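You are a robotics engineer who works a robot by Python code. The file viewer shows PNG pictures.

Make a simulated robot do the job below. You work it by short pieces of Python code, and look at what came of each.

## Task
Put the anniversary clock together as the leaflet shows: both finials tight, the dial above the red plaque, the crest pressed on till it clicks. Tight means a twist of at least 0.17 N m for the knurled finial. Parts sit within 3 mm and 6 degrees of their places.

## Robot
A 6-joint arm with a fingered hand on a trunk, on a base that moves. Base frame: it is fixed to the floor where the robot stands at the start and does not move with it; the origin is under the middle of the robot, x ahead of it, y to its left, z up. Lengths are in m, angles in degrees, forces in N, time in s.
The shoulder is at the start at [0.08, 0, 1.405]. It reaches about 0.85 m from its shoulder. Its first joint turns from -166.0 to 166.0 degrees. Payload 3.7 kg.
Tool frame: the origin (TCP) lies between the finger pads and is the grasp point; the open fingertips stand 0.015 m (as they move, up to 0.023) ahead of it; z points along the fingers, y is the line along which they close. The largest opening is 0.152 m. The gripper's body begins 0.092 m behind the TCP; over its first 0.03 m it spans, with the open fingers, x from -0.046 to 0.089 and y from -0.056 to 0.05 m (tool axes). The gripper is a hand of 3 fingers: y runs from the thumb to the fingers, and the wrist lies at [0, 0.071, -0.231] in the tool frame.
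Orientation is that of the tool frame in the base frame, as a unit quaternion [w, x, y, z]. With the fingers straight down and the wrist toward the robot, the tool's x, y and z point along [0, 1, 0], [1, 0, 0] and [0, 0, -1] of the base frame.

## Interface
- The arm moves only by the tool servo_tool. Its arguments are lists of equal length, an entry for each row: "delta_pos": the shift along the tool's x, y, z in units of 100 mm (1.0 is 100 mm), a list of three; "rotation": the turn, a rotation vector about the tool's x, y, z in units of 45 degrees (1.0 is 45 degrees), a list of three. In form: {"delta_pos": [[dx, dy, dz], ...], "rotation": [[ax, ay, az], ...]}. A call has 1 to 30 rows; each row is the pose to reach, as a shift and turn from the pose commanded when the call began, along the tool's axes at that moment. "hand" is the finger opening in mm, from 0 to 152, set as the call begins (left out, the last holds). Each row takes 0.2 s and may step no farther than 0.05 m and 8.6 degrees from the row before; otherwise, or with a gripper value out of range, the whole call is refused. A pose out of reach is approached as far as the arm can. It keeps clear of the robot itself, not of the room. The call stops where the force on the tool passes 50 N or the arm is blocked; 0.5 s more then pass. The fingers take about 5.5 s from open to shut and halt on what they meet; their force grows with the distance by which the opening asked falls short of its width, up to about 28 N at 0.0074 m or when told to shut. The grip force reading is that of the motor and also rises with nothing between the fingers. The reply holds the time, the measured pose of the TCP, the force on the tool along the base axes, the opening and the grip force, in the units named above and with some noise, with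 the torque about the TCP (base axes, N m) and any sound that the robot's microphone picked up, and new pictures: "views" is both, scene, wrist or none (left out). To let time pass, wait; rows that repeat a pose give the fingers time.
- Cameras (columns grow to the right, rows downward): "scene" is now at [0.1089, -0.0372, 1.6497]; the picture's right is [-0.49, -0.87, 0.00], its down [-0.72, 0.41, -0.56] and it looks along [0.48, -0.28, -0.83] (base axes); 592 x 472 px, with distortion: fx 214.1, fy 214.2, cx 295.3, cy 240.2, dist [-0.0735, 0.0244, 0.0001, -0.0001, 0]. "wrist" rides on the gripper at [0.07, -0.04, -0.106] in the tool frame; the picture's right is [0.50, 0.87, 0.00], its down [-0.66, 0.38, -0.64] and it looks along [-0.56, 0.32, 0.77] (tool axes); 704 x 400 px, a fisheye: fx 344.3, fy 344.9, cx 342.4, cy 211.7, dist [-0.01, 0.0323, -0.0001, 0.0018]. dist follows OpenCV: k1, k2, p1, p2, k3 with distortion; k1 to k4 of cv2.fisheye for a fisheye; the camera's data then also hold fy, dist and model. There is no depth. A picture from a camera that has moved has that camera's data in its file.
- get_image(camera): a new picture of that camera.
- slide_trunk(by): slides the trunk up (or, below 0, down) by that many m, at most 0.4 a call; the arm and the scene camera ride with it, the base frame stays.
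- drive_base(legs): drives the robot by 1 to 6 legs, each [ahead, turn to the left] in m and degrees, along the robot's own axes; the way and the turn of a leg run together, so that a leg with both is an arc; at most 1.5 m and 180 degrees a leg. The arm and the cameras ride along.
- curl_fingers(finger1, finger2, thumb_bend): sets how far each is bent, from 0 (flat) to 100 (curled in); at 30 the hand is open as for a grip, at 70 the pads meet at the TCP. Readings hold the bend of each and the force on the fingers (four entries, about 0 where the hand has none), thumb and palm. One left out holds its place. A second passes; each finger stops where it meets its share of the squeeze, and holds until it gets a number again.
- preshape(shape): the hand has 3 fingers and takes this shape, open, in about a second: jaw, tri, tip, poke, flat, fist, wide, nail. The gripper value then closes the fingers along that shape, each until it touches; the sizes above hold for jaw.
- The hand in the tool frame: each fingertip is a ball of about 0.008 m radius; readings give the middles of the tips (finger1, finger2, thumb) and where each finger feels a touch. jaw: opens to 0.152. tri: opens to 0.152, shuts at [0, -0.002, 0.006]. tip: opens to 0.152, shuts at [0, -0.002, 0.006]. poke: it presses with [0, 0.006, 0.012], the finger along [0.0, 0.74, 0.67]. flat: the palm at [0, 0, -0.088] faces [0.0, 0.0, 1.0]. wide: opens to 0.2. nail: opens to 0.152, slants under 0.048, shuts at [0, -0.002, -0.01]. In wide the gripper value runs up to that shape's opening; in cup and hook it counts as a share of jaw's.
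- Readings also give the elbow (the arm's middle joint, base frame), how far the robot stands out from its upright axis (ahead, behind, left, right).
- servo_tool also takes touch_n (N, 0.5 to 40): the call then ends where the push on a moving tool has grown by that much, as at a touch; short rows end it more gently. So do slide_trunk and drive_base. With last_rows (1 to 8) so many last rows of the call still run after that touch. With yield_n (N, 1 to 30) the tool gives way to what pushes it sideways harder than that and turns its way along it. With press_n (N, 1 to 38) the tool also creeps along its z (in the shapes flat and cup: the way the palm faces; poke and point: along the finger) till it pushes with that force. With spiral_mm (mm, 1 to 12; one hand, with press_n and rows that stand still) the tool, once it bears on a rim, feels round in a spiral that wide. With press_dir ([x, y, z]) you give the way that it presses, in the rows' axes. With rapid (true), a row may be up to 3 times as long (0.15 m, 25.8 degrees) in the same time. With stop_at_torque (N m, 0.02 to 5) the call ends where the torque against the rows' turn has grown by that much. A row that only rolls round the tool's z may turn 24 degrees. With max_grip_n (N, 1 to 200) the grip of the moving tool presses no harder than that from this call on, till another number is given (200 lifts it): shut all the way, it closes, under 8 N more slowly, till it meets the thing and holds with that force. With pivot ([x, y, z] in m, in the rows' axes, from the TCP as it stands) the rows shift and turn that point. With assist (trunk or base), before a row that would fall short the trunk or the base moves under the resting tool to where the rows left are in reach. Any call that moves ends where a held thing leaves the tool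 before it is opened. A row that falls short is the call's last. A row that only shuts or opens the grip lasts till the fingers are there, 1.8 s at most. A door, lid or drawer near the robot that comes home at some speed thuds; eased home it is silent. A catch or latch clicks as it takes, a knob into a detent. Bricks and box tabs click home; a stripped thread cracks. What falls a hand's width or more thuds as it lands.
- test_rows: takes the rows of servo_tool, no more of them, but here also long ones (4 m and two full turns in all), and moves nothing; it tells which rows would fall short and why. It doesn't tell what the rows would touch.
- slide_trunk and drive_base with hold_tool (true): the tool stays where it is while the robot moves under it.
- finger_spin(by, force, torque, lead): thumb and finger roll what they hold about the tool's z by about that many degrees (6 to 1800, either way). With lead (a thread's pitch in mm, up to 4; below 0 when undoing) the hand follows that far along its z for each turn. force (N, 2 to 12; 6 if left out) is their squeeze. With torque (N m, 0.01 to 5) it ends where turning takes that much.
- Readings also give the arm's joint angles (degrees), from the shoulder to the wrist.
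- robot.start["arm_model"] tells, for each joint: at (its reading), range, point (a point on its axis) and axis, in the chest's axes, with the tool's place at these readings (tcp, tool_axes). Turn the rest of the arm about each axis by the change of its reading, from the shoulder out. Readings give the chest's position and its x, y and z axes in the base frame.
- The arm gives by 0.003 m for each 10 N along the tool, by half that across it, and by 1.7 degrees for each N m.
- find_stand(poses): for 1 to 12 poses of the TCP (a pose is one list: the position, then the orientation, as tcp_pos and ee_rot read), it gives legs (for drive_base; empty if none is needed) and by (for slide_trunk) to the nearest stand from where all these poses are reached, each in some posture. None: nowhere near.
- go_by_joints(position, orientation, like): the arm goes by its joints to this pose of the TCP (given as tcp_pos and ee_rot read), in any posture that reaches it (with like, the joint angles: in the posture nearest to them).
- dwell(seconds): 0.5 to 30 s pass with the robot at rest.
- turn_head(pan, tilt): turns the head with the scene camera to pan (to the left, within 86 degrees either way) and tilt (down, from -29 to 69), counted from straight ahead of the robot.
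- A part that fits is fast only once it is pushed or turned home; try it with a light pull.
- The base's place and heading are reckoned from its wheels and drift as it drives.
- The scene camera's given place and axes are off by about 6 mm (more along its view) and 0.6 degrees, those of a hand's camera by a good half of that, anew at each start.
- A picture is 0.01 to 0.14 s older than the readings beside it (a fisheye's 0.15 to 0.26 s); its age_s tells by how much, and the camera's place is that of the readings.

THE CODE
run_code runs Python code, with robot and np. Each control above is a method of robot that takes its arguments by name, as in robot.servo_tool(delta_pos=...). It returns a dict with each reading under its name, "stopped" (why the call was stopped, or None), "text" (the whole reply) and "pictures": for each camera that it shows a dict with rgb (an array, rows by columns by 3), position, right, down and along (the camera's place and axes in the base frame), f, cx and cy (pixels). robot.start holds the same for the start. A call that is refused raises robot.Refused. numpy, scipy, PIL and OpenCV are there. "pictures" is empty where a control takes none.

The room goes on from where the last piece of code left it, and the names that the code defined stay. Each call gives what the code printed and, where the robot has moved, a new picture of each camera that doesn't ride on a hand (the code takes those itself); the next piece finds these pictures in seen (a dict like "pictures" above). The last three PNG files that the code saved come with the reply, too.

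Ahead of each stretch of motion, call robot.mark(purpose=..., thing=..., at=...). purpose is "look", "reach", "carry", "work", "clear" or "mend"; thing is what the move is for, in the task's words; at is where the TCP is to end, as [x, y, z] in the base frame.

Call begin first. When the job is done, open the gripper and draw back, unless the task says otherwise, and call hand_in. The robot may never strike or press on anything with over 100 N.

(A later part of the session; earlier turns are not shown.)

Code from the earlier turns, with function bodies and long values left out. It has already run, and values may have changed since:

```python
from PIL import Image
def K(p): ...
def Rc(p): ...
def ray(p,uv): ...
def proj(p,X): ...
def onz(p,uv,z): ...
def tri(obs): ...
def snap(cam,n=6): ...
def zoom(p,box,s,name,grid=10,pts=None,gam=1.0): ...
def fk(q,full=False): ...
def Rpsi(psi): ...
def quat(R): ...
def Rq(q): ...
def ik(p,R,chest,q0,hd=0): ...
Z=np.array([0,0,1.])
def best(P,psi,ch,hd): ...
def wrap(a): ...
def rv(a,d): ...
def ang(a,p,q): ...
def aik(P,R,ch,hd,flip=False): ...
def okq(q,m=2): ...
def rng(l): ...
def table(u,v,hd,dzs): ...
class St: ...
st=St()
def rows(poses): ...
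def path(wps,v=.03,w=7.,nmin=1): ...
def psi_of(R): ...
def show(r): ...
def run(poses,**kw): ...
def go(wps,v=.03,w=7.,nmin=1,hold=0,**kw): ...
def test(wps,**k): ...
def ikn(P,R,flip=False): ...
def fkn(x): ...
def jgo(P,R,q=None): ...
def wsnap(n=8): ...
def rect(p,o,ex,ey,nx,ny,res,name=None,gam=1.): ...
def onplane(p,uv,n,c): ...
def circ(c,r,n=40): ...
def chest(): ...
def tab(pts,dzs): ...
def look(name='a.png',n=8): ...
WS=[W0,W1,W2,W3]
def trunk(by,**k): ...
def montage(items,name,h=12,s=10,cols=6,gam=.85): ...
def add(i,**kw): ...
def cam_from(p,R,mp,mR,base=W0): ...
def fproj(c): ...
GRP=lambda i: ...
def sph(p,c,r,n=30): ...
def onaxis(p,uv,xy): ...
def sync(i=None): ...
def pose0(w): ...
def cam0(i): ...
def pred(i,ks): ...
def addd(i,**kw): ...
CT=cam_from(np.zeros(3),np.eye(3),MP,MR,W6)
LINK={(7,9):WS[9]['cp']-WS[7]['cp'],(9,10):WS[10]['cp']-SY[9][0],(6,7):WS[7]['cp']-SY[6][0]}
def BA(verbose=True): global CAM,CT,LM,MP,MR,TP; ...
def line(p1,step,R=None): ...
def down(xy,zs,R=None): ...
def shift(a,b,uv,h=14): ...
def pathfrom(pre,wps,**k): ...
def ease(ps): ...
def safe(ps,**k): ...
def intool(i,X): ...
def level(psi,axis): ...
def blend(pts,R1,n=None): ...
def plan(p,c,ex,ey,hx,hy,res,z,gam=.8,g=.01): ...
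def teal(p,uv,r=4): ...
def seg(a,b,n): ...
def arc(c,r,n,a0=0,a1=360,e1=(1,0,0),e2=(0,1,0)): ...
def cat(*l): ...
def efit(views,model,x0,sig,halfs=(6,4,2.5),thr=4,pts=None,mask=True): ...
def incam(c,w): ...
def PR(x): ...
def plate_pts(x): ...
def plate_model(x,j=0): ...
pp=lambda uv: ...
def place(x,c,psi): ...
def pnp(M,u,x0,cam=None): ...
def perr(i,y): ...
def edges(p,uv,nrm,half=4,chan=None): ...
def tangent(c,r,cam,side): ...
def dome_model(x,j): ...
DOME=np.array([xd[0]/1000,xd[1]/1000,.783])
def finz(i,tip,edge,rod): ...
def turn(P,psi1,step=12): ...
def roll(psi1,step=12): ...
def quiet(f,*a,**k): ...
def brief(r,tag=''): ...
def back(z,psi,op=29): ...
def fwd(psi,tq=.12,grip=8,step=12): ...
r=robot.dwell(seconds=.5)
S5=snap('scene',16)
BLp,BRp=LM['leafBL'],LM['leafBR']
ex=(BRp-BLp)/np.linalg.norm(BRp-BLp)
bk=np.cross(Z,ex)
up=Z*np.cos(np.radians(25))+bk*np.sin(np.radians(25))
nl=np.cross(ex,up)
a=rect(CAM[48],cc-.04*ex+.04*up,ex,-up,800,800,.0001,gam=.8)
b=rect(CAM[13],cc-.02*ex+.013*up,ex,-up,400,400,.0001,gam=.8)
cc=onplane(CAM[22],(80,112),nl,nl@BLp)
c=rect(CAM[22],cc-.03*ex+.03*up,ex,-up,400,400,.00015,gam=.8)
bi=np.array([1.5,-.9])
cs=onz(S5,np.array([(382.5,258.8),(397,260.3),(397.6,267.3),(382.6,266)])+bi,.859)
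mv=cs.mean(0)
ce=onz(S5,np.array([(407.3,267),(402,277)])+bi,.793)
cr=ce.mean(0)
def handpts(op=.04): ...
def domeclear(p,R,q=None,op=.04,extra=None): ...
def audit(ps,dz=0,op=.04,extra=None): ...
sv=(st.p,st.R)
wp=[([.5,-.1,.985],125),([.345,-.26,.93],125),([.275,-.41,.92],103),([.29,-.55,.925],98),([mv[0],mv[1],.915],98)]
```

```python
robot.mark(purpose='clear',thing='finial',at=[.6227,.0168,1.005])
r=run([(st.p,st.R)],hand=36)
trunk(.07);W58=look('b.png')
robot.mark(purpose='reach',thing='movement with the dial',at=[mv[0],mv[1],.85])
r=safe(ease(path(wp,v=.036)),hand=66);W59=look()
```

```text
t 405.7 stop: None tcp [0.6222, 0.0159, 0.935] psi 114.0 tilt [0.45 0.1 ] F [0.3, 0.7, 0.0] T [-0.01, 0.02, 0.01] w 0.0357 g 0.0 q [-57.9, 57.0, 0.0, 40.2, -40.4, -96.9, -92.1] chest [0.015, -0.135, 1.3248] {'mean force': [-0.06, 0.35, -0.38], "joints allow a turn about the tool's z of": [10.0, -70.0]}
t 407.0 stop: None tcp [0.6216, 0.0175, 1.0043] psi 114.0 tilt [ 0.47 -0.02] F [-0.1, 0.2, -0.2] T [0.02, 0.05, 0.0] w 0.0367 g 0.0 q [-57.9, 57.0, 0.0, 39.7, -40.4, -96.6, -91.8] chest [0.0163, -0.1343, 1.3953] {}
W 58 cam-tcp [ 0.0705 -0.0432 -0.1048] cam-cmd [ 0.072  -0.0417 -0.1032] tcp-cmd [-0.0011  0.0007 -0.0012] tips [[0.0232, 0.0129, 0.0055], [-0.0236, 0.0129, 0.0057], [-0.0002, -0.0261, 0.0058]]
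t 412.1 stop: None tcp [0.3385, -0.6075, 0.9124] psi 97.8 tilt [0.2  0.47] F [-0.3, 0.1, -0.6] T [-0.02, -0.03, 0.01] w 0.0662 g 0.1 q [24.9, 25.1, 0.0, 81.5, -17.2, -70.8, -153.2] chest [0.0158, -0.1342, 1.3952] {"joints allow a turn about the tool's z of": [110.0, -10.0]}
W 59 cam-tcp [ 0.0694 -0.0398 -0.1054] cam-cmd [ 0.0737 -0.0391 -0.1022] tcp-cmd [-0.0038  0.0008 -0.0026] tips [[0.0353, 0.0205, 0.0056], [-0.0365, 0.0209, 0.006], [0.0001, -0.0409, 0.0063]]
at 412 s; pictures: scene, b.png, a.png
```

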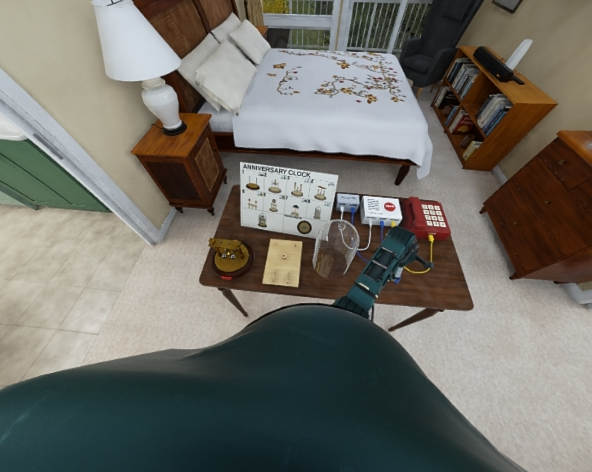

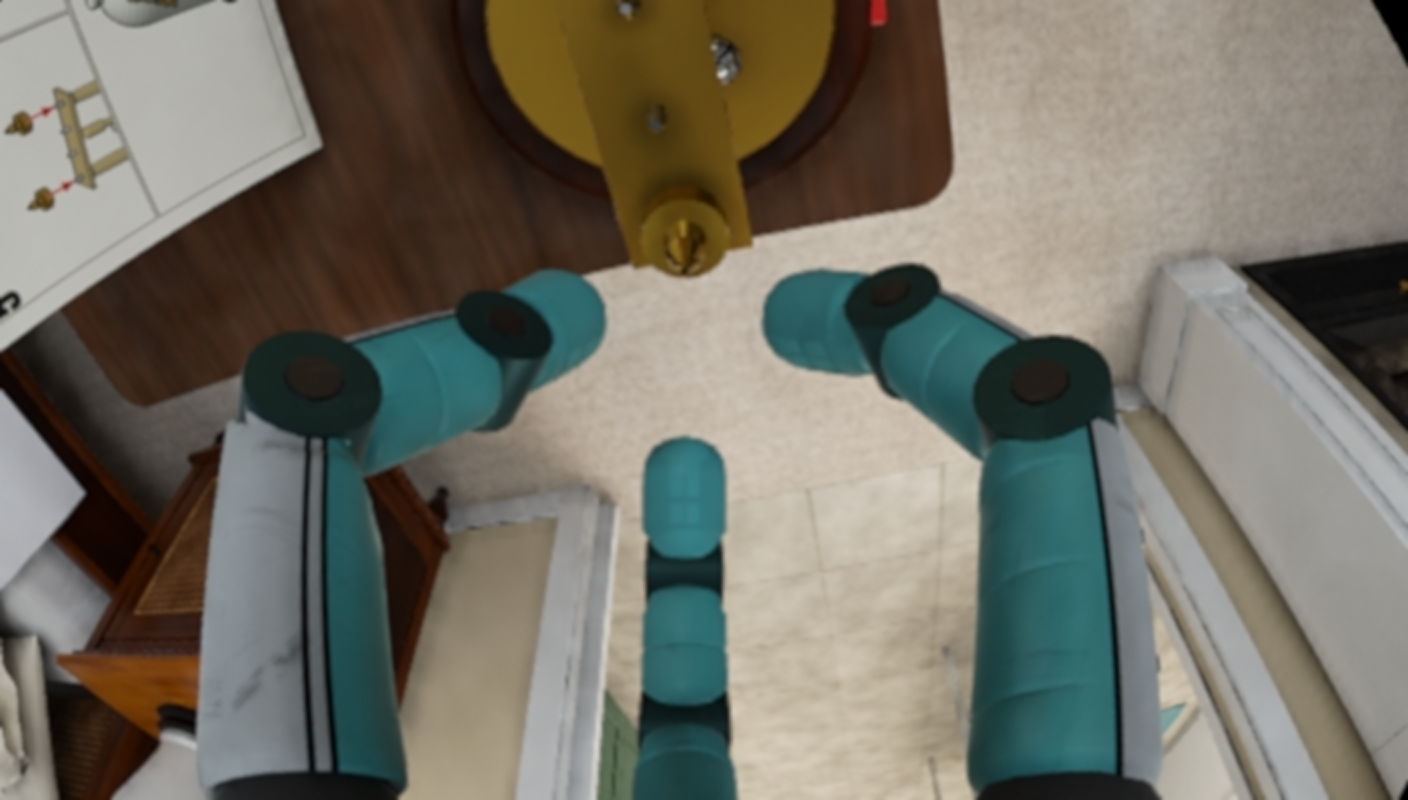

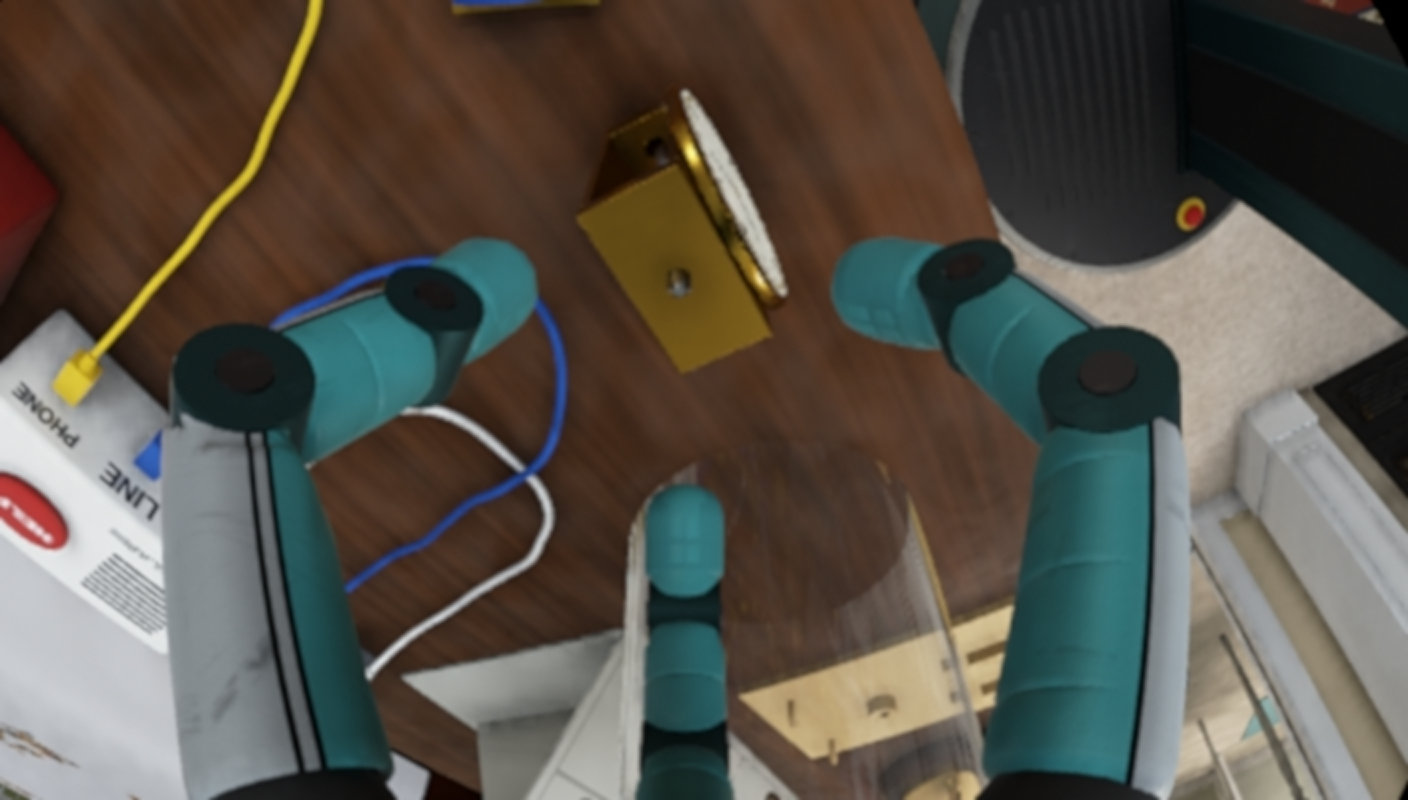

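```python
import inspect
from PIL import Image
W59=WS[59]
print(W59.keys())
Image.fromarray(W59['rgb']).resize((1408,800),Image.LANCZOS).save('a.png')
zoom(W59,(260,50,420,210),6,'b.png')
print(CT if not isinstance(CT,dict) else {k:v for k,v in CT.items() if k!='rgb'})
print(st.p, psi_of(st.R))
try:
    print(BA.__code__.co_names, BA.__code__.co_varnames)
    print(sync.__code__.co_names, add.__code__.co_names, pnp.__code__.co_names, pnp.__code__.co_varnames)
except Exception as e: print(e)
```

```text
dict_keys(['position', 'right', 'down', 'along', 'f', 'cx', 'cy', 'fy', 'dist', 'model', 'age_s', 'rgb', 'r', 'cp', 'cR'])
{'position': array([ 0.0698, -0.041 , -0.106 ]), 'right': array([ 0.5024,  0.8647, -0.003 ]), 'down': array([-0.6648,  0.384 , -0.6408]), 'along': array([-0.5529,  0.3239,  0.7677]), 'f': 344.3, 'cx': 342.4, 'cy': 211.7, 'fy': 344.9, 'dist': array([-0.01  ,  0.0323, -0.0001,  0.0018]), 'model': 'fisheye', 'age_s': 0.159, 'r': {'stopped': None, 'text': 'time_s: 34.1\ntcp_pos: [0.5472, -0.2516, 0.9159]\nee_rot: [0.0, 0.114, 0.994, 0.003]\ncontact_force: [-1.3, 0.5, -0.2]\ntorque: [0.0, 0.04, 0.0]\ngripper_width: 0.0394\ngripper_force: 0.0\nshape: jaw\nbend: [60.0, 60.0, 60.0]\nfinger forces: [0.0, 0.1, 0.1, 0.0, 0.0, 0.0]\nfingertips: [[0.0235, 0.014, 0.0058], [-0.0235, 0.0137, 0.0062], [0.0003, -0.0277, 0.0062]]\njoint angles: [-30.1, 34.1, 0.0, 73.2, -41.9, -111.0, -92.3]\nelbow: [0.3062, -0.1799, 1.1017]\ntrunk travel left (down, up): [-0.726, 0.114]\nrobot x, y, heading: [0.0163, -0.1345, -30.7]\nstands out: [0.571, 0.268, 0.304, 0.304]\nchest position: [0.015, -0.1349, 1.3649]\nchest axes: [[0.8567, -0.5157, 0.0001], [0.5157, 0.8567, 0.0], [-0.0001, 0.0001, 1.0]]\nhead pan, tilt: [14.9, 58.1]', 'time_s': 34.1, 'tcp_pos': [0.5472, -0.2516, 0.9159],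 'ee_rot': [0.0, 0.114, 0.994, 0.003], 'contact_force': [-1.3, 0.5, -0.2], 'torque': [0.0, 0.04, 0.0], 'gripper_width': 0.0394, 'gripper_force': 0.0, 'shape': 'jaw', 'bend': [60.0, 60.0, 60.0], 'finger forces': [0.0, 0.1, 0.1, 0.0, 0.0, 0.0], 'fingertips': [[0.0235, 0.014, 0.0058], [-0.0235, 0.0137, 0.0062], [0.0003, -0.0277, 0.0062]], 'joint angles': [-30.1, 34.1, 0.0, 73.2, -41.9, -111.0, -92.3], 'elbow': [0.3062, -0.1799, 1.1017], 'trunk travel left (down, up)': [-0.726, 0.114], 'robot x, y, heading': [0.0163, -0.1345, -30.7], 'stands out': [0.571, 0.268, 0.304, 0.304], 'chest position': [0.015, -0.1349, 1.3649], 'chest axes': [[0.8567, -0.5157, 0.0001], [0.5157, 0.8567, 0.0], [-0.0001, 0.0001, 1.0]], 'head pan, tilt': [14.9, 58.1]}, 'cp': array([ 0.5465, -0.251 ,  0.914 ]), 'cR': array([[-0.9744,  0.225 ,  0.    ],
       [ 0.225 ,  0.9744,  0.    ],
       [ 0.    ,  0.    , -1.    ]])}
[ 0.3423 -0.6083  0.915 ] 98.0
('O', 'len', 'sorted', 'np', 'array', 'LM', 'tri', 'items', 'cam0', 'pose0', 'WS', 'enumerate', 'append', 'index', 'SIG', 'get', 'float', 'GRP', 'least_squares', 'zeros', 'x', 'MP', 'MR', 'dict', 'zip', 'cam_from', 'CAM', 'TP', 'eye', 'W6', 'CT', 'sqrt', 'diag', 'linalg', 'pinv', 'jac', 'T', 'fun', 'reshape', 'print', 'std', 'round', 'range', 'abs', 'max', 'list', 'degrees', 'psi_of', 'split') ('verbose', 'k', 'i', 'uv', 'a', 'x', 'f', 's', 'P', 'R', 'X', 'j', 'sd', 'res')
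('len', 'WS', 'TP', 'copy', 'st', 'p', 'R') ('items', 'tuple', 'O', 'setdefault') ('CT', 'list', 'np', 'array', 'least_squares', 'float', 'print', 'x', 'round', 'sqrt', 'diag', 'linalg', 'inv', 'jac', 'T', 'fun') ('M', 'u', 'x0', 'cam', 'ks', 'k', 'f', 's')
at 412 s; pictures: a.png, b.png
```

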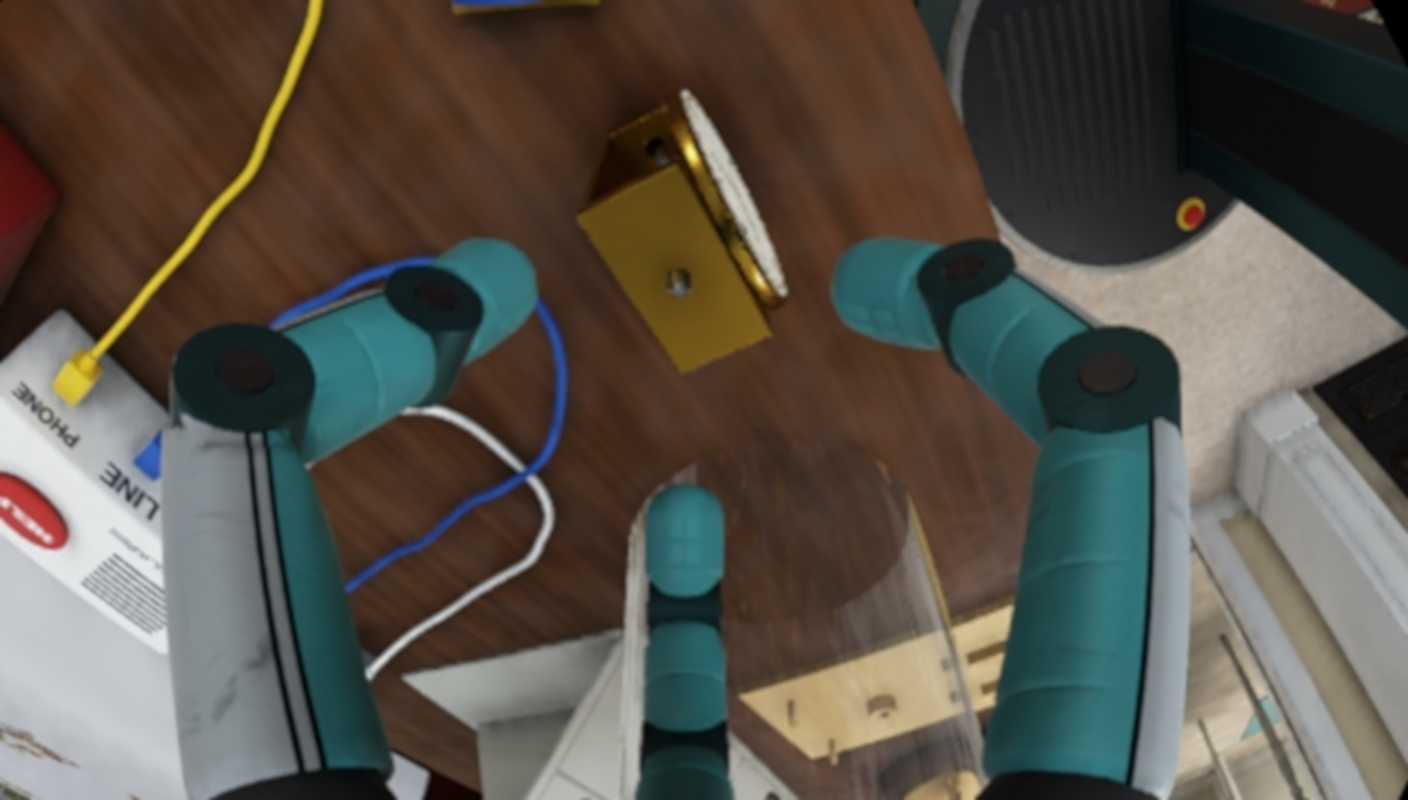

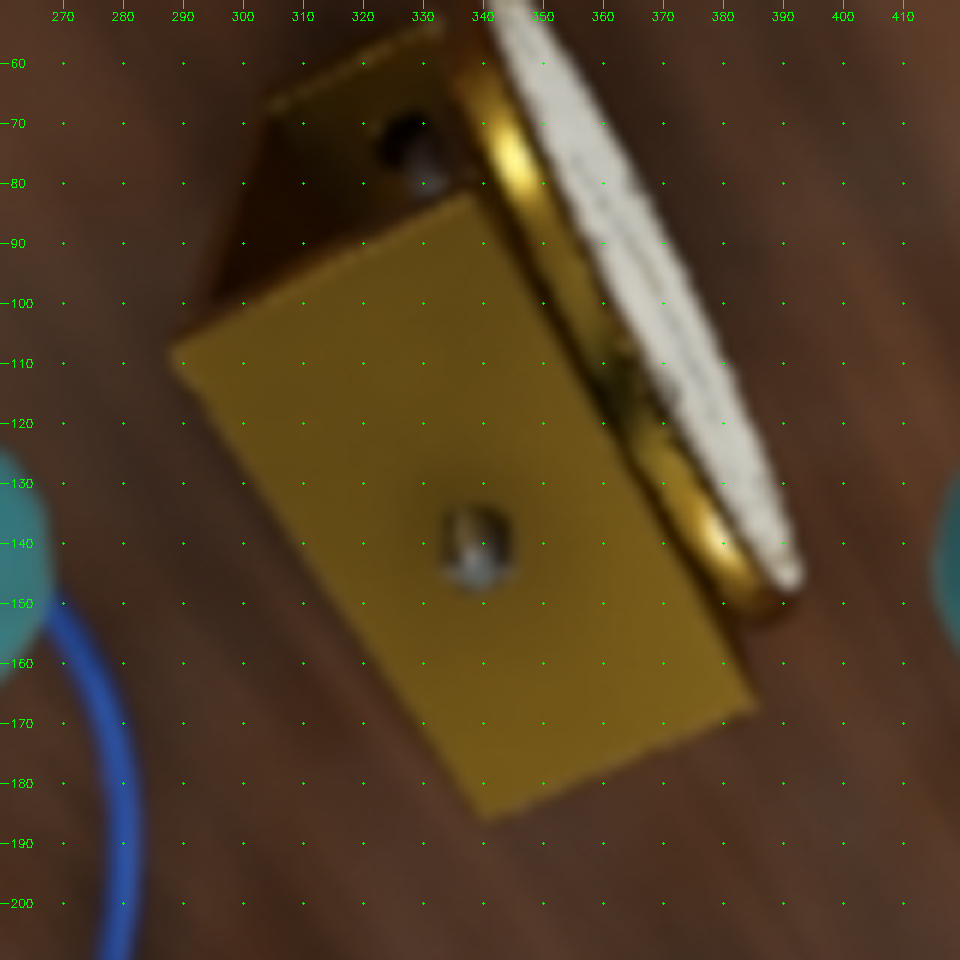

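```python
Wx=look('a.png',n=20); WS.pop()
zoom(Wx,(280,35,360,115),12,'b.png',gam=0.5)
s=snap('scene',8)
print(Wx['position'],W59['position'],cam0(59)['position'])
c=cam0(59)
for z in [0.855,0.859,0.863]:
    P=[onz(c,uv,z) for uv in [(287.5,107.8),(338,81),(385.8,167.5),(340.8,186.6)]]
    print(z,np.round(P,4), [round(np.linalg.norm(P[i]-P[(i+1)%4])*1000,1) for i in range(4)])
for z in [0.783,0.786]:
    P=[onz(c,uv,z) for uv in [(303.5,66.5),(333,52)]]
    print(z,np.round(P,4))
print(proj(s,np.array([.342,-.608,.83])))
```

```text
W 60 cam-tcp [ 0.0694 -0.0398 -0.1054] cam-cmd [ 0.0737 -0.0391 -0.1022] tcp-cmd [-0.0038  0.0008 -0.0026] tips [[0.0353, 0.0205, 0.0056], [-0.0365, 0.0209, 0.006], [0.0001, -0.0409, 0.0063]]
[ 0.2748 -0.6572  1.0172] [ 0.2748 -0.6572  1.0172] [ 0.2747 -0.6576  1.0177]
0.855 [[ 0.3455 -0.6366  0.855 ]
 [ 0.3186 -0.6248  0.855 ]
 [ 0.3423 -0.5726  0.855 ]
 [ 0.3685 -0.5844  0.855 ]] [np.float64(29.3), np.float64(57.4), np.float64(28.8), np.float64(57.0)]
0.859 [[ 0.3438 -0.6371  0.859 ]
 [ 0.3175 -0.6256  0.859 ]
 [ 0.3406 -0.5747  0.859 ]
 [ 0.3662 -0.5862  0.859 ]] [np.float64(28.6), np.float64(56.0), np.float64(28.1), np.float64(55.6)]
0.863 [[ 0.342  -0.6377  0.863 ]
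 [ 0.3165 -0.6264  0.863 ]
 [ 0.339  -0.5768  0.863 ]
 [ 0.3639 -0.588   0.863 ]] [np.float64(27.9), np.float64(54.5), np.float64(27.3), np.float64(54.2)]
0.783 [[ 0.3437 -0.6361  0.783 ]
 [ 0.3231 -0.6261  0.783 ]]
0.786 [[ 0.3429 -0.6364  0.786 ]
 [ 0.3225 -0.6265  0.786 ]]
[382.0364 272.9   ]
at 412 s; pictures: a.png, b.png
```

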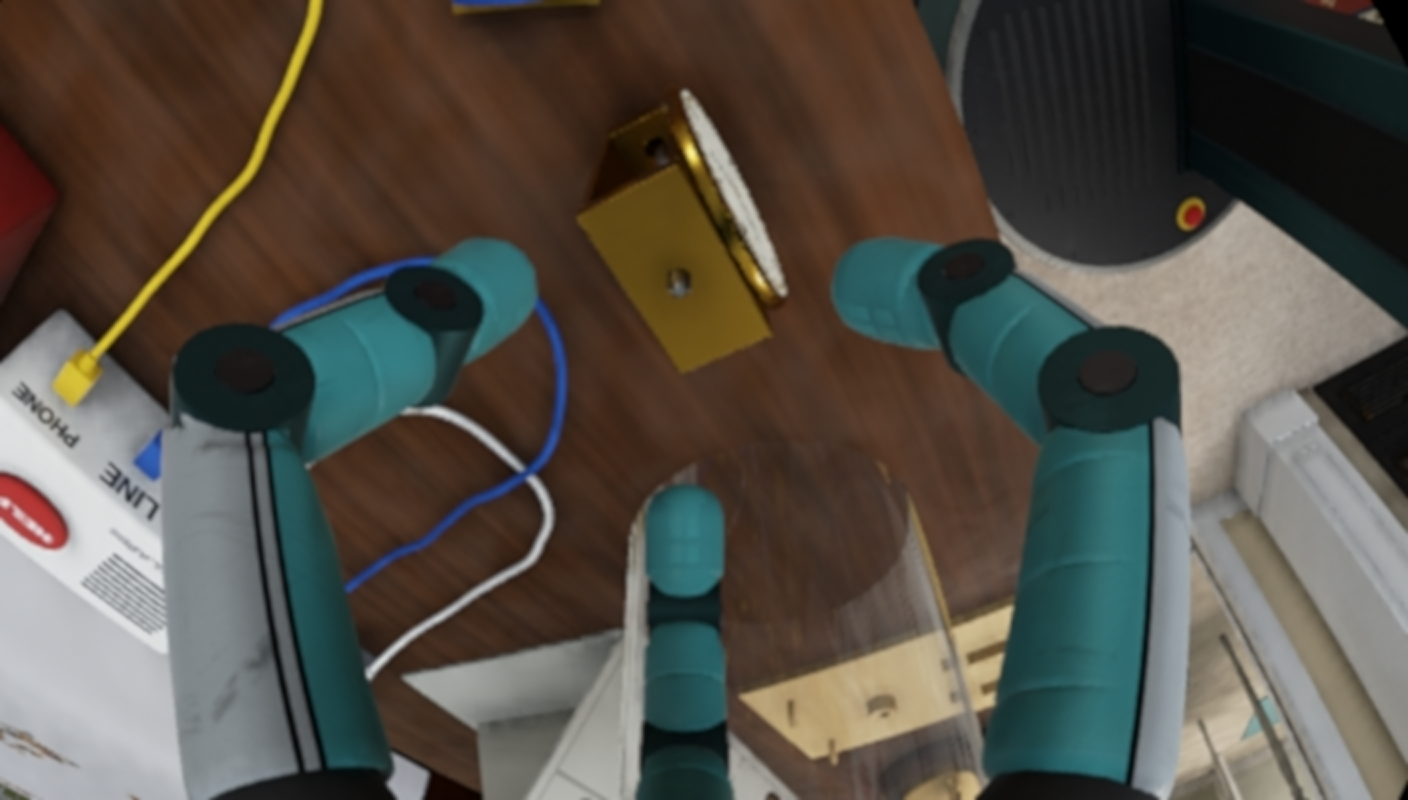

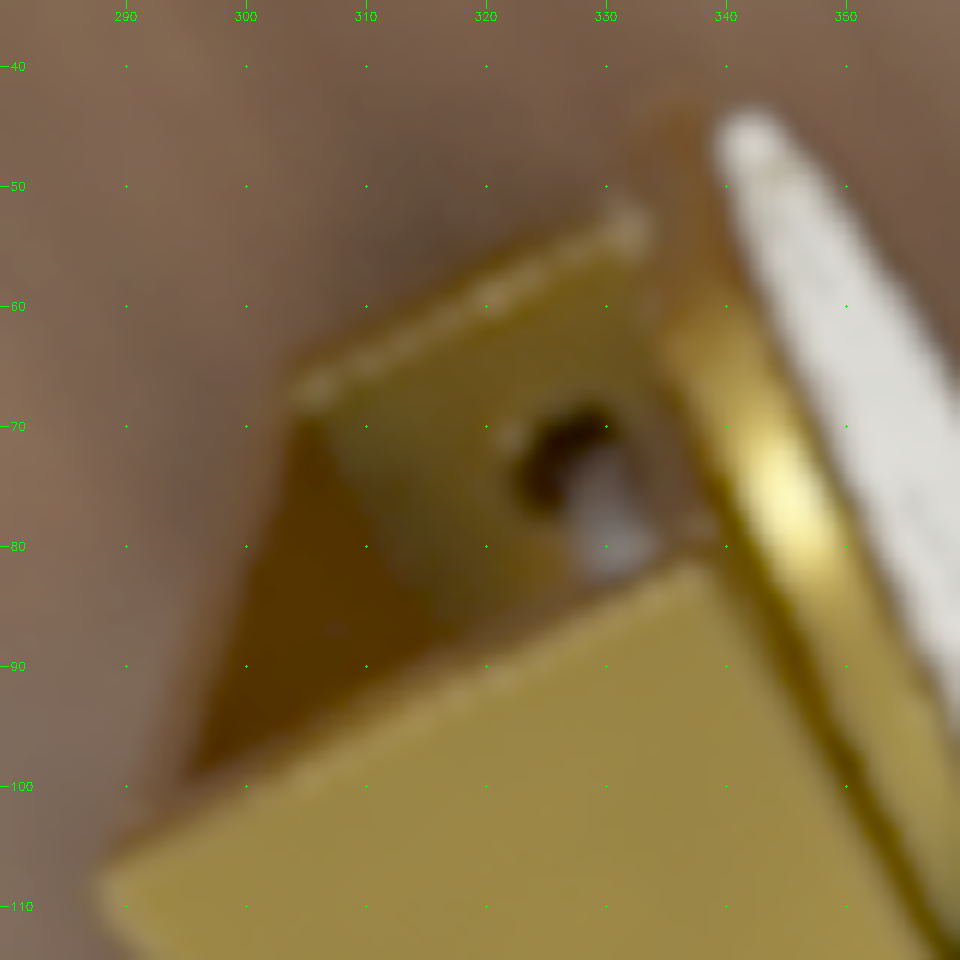

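```python
zoom(s,(350,235,430,315),12,'a.png',gam=0.7)
Image.fromarray(s['rgb']).resize((1184,944),Image.LANCZOS).save('b.png')
for z in [0.785,0.789,0.793,0.797]:
    print(z,np.round([onz(c,uv,z) for uv in [(327.5,74),(303.5,66.5),(333.5,52.5),(306,70),(316,88)]],4).tolist())
import os
print([f for f in os.listdir('.') if f.endswith('.png')], os.getcwd())
```

```text
0.785 [[0.3378, -0.6197, 0.785], [0.3431, -0.6363, 0.785], [0.3228, -0.6259, 0.785], [0.3442, -0.6334, 0.785], [0.3511, -0.6199, 0.785]]
0.789 [[0.3367, -0.6204, 0.789], [0.342, -0.6366, 0.789], [0.322, -0.6265, 0.789], [0.343, -0.6338, 0.789], [0.3497, -0.6205, 0.789]]
0.793 [[0.3356, -0.621, 0.793], [0.3408, -0.637, 0.793], [0.3212, -0.627, 0.793], [0.3418, -0.6342, 0.793], [0.3484, -0.6212, 0.793]]
0.797 [[0.3345, -0.6217, 0.797], [0.3396, -0.6374, 0.797], [0.3203, -0.6275, 0.797], [0.3407, -0.6346, 0.797], [0.3471, -0.6218, 0.797]]
['a.png', 'c.png', 'b.png'] /workdir/runs/start0
at 412 s; pictures: a.png, b.png
```

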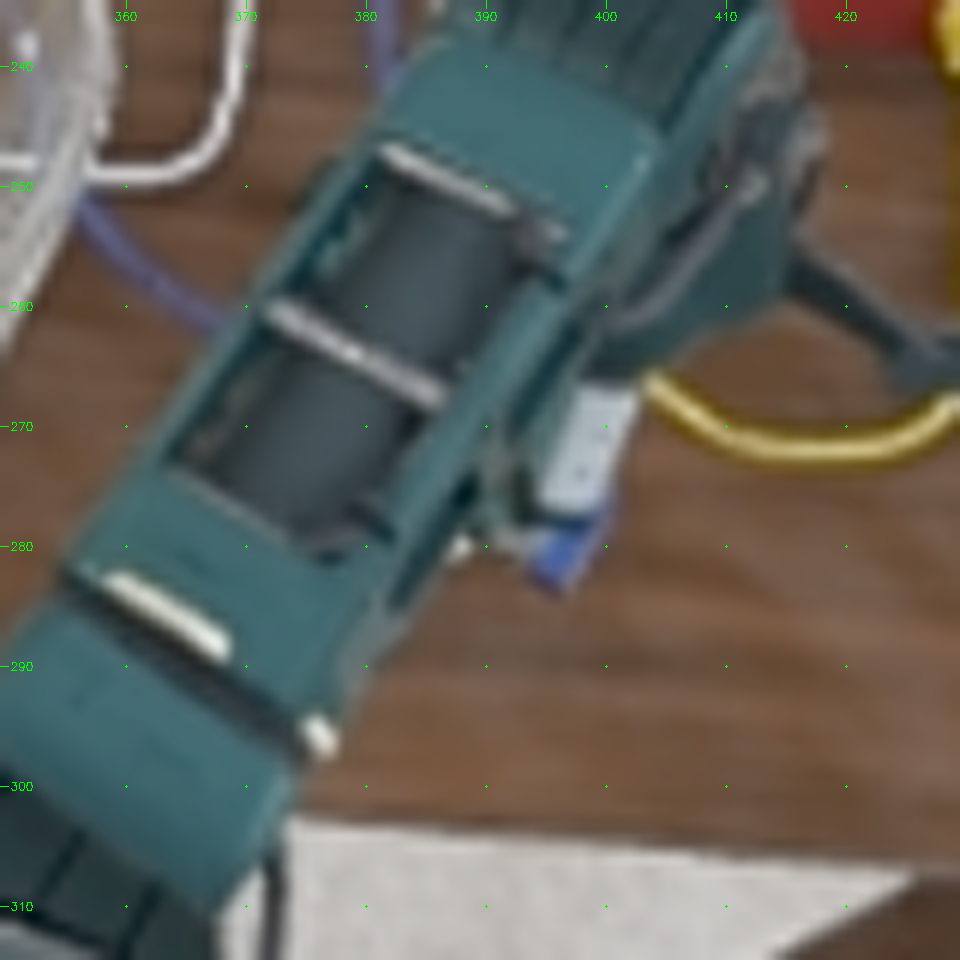

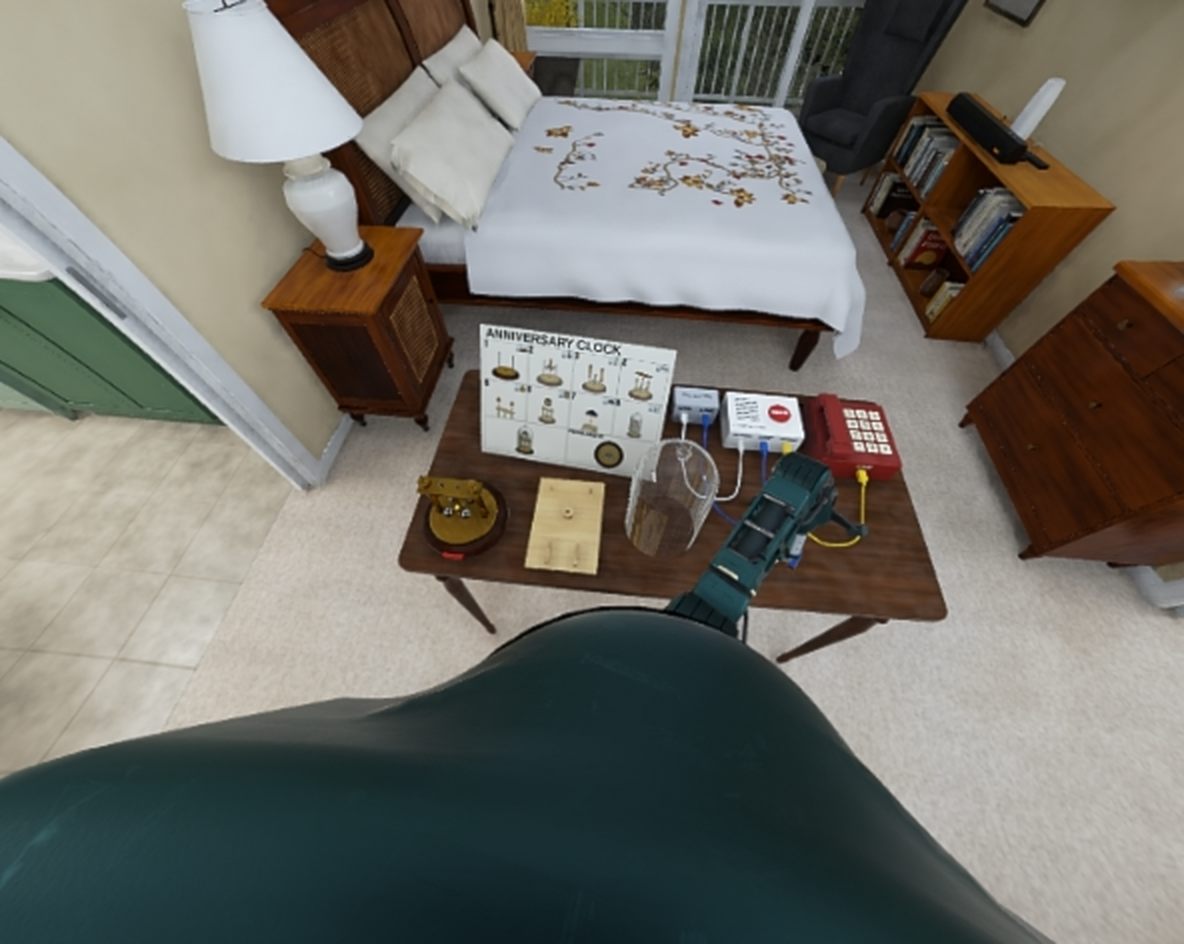

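```python
import cv2
from scipy.optimize import least_squares
from scipy.ndimage import map_coordinates
img=Wx['rgb'].astype(float)
def edgefit(img,a,b,chan,w=4,n=20,t0=0.12,t1=0.88,sign=None):
    a=np.array(a,float);b=np.array(b,float);d=(b-a)/np.linalg.norm(b-a);nn=np.array([-d[1],d[0]])
    I=chan(img);out=[]
    ss=np.linspace(-w,w,int(8*w)+1)
    for t in np.linspace(t0,t1,n):
        p=a+(b-a)*t
        pr=np.mean([map_coordinates(I,[(p[1]+k*d[1])+ss*nn[1],(p[0]+k*d[0])+ss*nn[0]],order=3) for k in(-1,0,1)],0)
        g=np.gradient(pr)
        g=np.abs(g) if sign is None else sign*g
        k=np.argmax(g); m=(g>0.5*g[k])&(np.abs(np.arange(len(g))-k)<10)
        out.append(p+nn*np.sum(ss[m]*g[m])/np.sum(g[m]))
    return np.array(out)
A_,B_,C_,D_=(287.5,107.8),(338,81),(385.8,167.5),(340.8,186.6)
gch=lambda im: im[...,1]
E=[edgefit(img,a,b,gch,w=3) for a,b in [(A_,B_),(B_,C_),(C_,D_),(D_,A_)]]
def rectfit(c,E,z):
    P=[np.array([onz(c,uv,z)[:2] for uv in e]) for e in E]
    def f(x):
        t=np.radians(x[2]);u=np.array([np.cos(t),np.sin(t)]);v=np.array([-u[1],u[0]])
        return np.concatenate([(P[0]-x[:2])@v+x[4],(P[1]-x[:2])@u+x[3],(P[2]-x[:2])@v-x[4],(P[3]-x[:2])@u-x[3]])*1000
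    s_=least_squares(f,[.342,-.606,-23,.014,.028],loss='soft_l1',f_scale=0.2)
    return s_.x,np.std(s_.fun)
for z in (0.855,0.859,0.863): print(z,rectfit(c,E,z))
# white dial outline
m=(img[...,2]>105)&(img[...,1]>120); m[:35]=0;m[155:]=0;m[:,:335]=0;m[:,398:]=0
m=cv2.morphologyEx(m.astype(np.uint8),cv2.MORPH_OPEN,np.ones((2,2),np.uint8))
n_,lab=cv2.connectedComponents(m); k=np.argmax(np.bincount(lab.ravel())[1:])+1
ct=max(cv2.findContours(cv2.resize((lab==k).astype(np.uint8)*255,None,fx=4,fy=4,interpolation=cv2.INTER_LINEAR).__gt__(127).astype(np.uint8),cv2.RETR_EXTERNAL,cv2.CHAIN_APPROX_NONE)[0],key=len)[:,0,:]
ct=(ct[::6]+0.5)/4-0.5
x0,_=rectfit(c,E,0.859)
t=np.radians(x0[2]);u=np.array([np.cos(t),np.sin(t),0]);v=np.array([-u[1],u[0],0]);o=np.array([x0[0],x0[1],0])
def dialpts(y): 
    a=np.linspace(0,2*np.pi,720)
    return np.array([proj(c,o-u*y[0]+Z*y[1]+y[2]*(np.cos(b)*v+np.sin(b)*Z)) for b in a])
def f(y):
    Q=dialpts(y); return np.min(np.linalg.norm(ct[:,None]-Q[None],axis=2),1)
s_=least_squares(f,[.018,.822,.035],diff_step=1e-3,x_scale=.001,loss='soft_l1');print(s_.x,np.mean(s_.fun))
zoom(Wx,(260,35,420,195),6,'a.png',pts=list(dialpts(s_.x)[::20])+[p for e in E for p in e[::3]],gam=0.8)
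```

```text
0.855 (array([  0.3437,  -0.6047, -23.7357,   0.0148,   0.0287]), np.float64(0.2178379089924121))
0.859 (array([  0.342 ,  -0.606 , -23.7356,   0.0144,   0.0279]), np.float64(0.21241891189219908))
0.863 (array([  0.3403,  -0.6073, -23.7356,   0.0141,   0.0272]), np.float64(0.20700107723270145))
[0.02   0.8223 0.0338] 0.304360133419028
at 412 s; pictures: a.png
```

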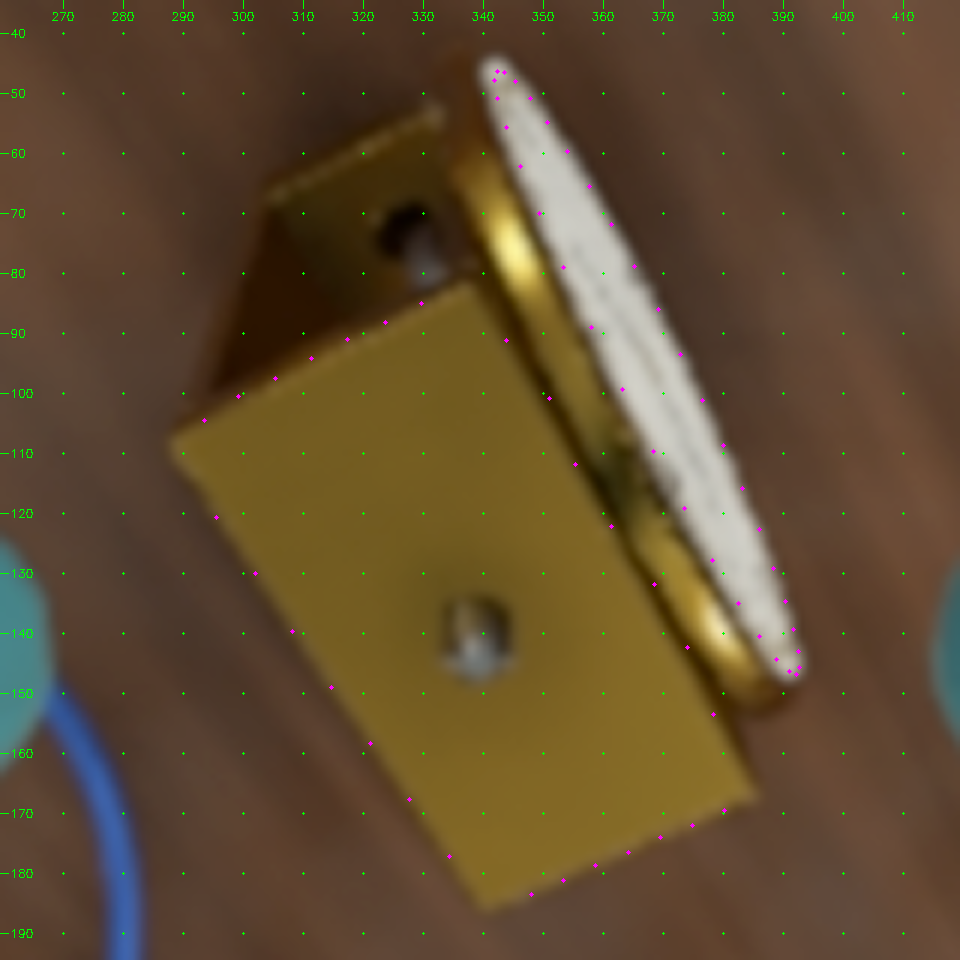

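```python
print(pose0(59))
p59,R59=pose0(59)[:2]
print(psi_of(R59), np.degrees(rv(R59@Rpsi(psi_of(R59)).T)) if True else '')
```

```text
Traceback (most recent call last):
  File "code99", line 1, in <module>
    print(pose0(59))
          ~~~~~^^^^
  File "code26", line 3, in pose0
    Ra=Rq(w['r']['ee_rot']);Rb=Rc(w).T@M0R;R=Rot.from_matrix([Ra,Rb]).mean().as_matrix()
          ~^^^^^
TypeError: 'int' object is not subscriptable
at 412 s; pictures: none, as the robot has not moved
```

```python
print(pose0(WS[59]))
BA(False)
for i in (56,57,58,59):
    print(i,TP[i][0],psi_of(TP[i][1]),TP[i][1][:,2],WS[i]['cp'],psi_of(WS[i]['cR']),WS[i]['cR'][:,2],WS[i]['r']['tcp_pos'])
print(LINK.keys())
print({k:v for k,v in list(LINK.items())[-6:]})
print(CAM[59]['position'],cam0(59)['position'])
```

```text
(array([ 0.3388, -0.6067,  0.9124]), array([[-0.9908, -0.1353,  0.0046],
       [-0.1353,  0.9908,  0.0074],
       [-0.0055,  0.0067, -1.    ]]))
rms px 0.3 mount [ 0.0698 -0.041  -0.106 ] sd mm [0.3 0.3 1.8] rot [ 0.01 -0.2   0.16]
bad [('rodRb', 9, array([ 1.2, -0.4])), ('leafBL', 37, array([-1.2,  0.3])), ('trayFR', 52, array([-1.1,  0.3]))]
 v 48 [ 0.6137 -0.2651  0.8453] dp [ 0.6 -0.6  0.8] dr [-0.04 -0.07 -0.04] tilt [0.44 0.32] psi 102.60 p-cmd [-0.8  0.4  0.8]
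 v 49 [ 0.5483 -0.2895  0.8422] dp [0.5 0.1 1.1] dr [ 0.06 -0.08  0.03] tilt [-0.02  0.31] psi 80.21 p-cmd [-0.2 -0.5 -0.8]
 v 52 [0.6223 0.0182 0.9706] dp [-0.7 -0.8  0.2] dr [-0.01  0.22 -0.3 ] tilt [-0.06 -0.5 ] psi -172.30 p-cmd [-0.2  1.3 -1.4]
Traceback (most recent call last):
  File "code100", line 4, in <module>
    print(i,TP[i][0],psi_of(TP[i][1]),TP[i][1][:,2],WS[i]['cp'],psi_of(WS[i]['cR']),WS[i]['cR'][:,2],WS[i]['r']['tcp_pos'])
            ~~^^^
KeyError: 56
at 412 s; pictures: none, as the robot has not moved
```

```python
p59,R59=pose0(WS[59])
print(st.R[:,2],[np.round(pose0(WS[i])[1][:,2],4) for i in (55,56,57,58,59)],[np.round(pose0(WS[i])[0]-WS[i]['cp'],4) for i in (55,56,57,58,59)])
st.p=p59.copy(); st.R=R59.copy()
MT=np.array([0.342,-0.606,0.859]); um=np.array([np.cos(np.radians(-23.7)),np.sin(np.radians(-23.7)),0])
tgt=MT+um*0.0059; tgt[2]=0.868
robot.mark(purpose='reach',thing='movement with the dial',at=[float(tgt[0]),float(tgt[1]),0.851])
ps=path([(np.array([tgt[0],tgt[1],0.885]),96.3),(tgt,96.3)],v=0.01)
r=run(ease(ps),touch_n=4)
W60=look('a.png',n=16)
zoom(W60,(240,90,440,290),5,'b.png',gam=0.75)
```

```text
[ 0.  0. -1.] [array([ 0.0027,  0.0056, -1.    ]), array([ 0.0056,  0.0027, -1.    ]), array([ 0.0082,  0.0014, -1.    ]), array([ 0.0085,  0.0009, -1.    ]), array([ 0.0046,  0.0074, -1.    ])] [array([-0.0017, -0.0008, -0.0003]), array([-0.0001, -0.0002, -0.0004]), array([-0.0005, -0.0002, -0.0003]), array([-0.0009, -0.0001, -0.0015]), array([-0.0035,  0.0016, -0.0026])]
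t 415.1 stop: None tcp [0.3476, -0.6081, 0.8671] psi 96.2 tilt [ 0.01 -0.11] F [-0.4, -0.3, -0.5] T [0.03, -0.01, 0.02] w 0.0662 g 0.0 q [23.6, 25.7, 0.0, 70.9, -20.8, -61.8, -146.7] chest [0.0162, -0.1346, 1.3952] {"joints allow a turn about the tool's z of": [80.0, -20.0]}
W 60 cam-tcp [ 0.0697 -0.0426 -0.1058] cam-cmd [ 0.0695 -0.0421 -0.105 ] tcp-cmd [ 0.0002  0.0003 -0.0009] tips [[0.0353, 0.0205, 0.0056], [-0.0365, 0.0209, 0.006], [0.0001, -0.0409, 0.0063]]
at 415 s; pictures: scene, a.png, b.png
```

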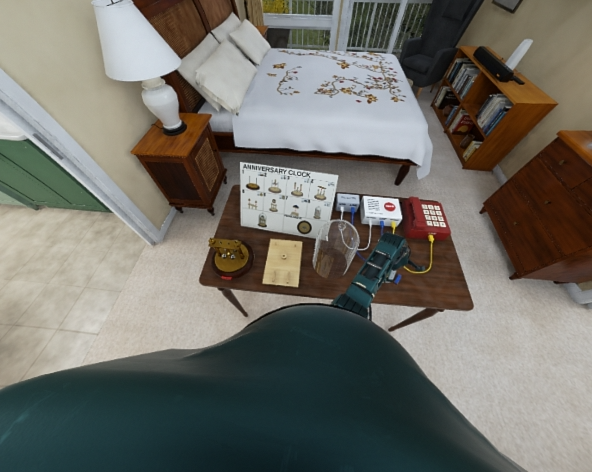

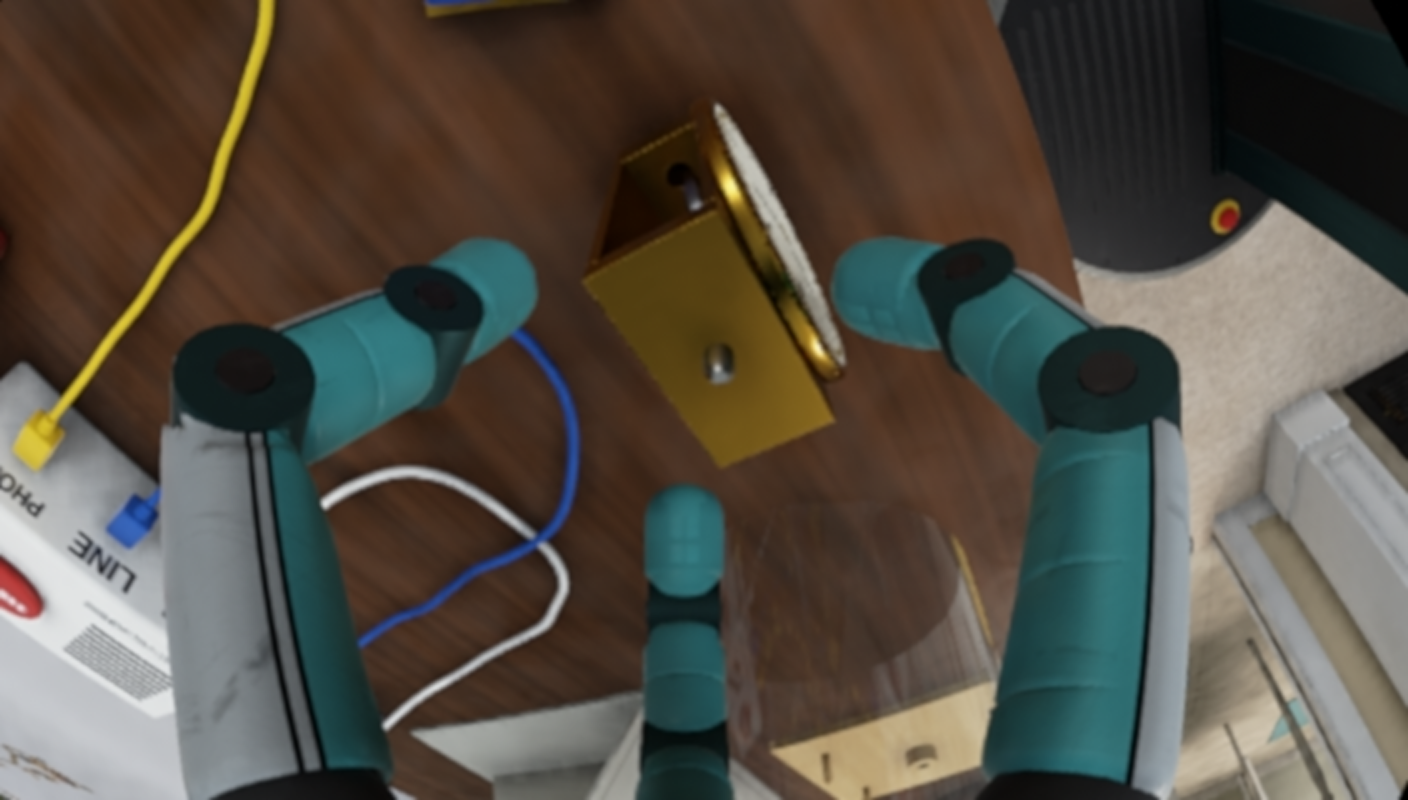

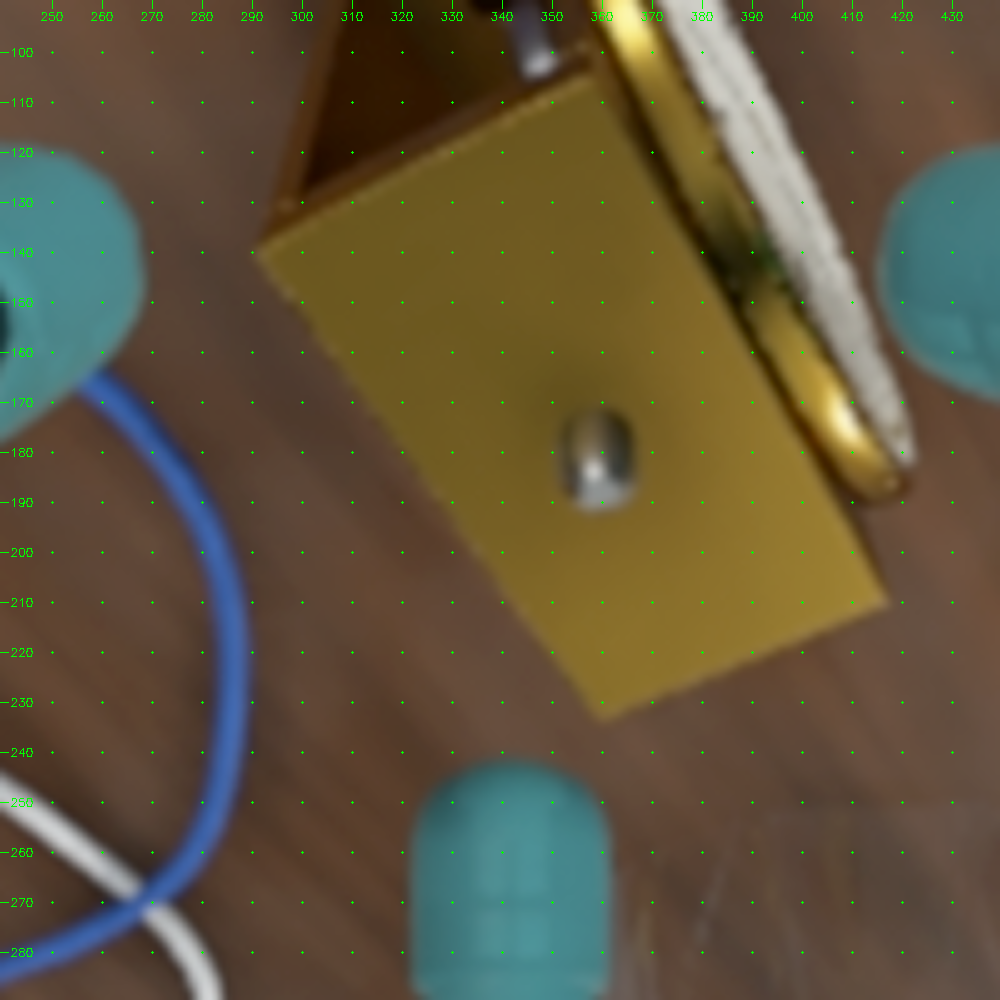

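```python
def corners(img,cs,chan=gch,w=3):
    n=len(cs);L=[]
    for i in range(n):
        e=edgefit(img,cs[i],cs[(i+1)%n],chan,w=w)
        vx,vy,x,y=cv2.fitLine(e.astype(np.float32),cv2.DIST_HUBER,0,.01,.01).ravel()
        L.append(np.cross([x,y,1],[x+vx,y+vy,1]))
    out=[]
    for i in range(n):
        q=np.cross(L[i-1],L[i]);out.append(q[:2]/q[2])
    return np.array(out)
ych=lambda im: im[...,1]-im[...,2]*0.6
c59=corners(Wx['rgb'].astype(float),[A_,B_,C_,D_],ych)
c60=corners(W60['rgb'].astype(float),[(291,140),(358,103.5),(417,210.5),(360,234)],ych)
print(c59,c60)
zoom(W60,(285,45,385,145),10,'a.png',gam=0.5,pts=list(c60))
zoom(Wx,(260,35,420,195),6,'b.png',gam=0.7,pts=list(c59))
zoom(W60,(270,80,440,250),6,'c.png',gam=0.7,pts=list(c60))
```

```text
[[286.6483 107.5024]
 [338.6094  80.3666]
 [386.5255 166.8393]
 [340.4686 186.6612]] [[290.0284 139.0291]
 [357.7678 102.9976]
 [418.1359 209.8346]
 [359.3464 233.8747]]
at 415 s; pictures: a.png, b.png, c.png
```

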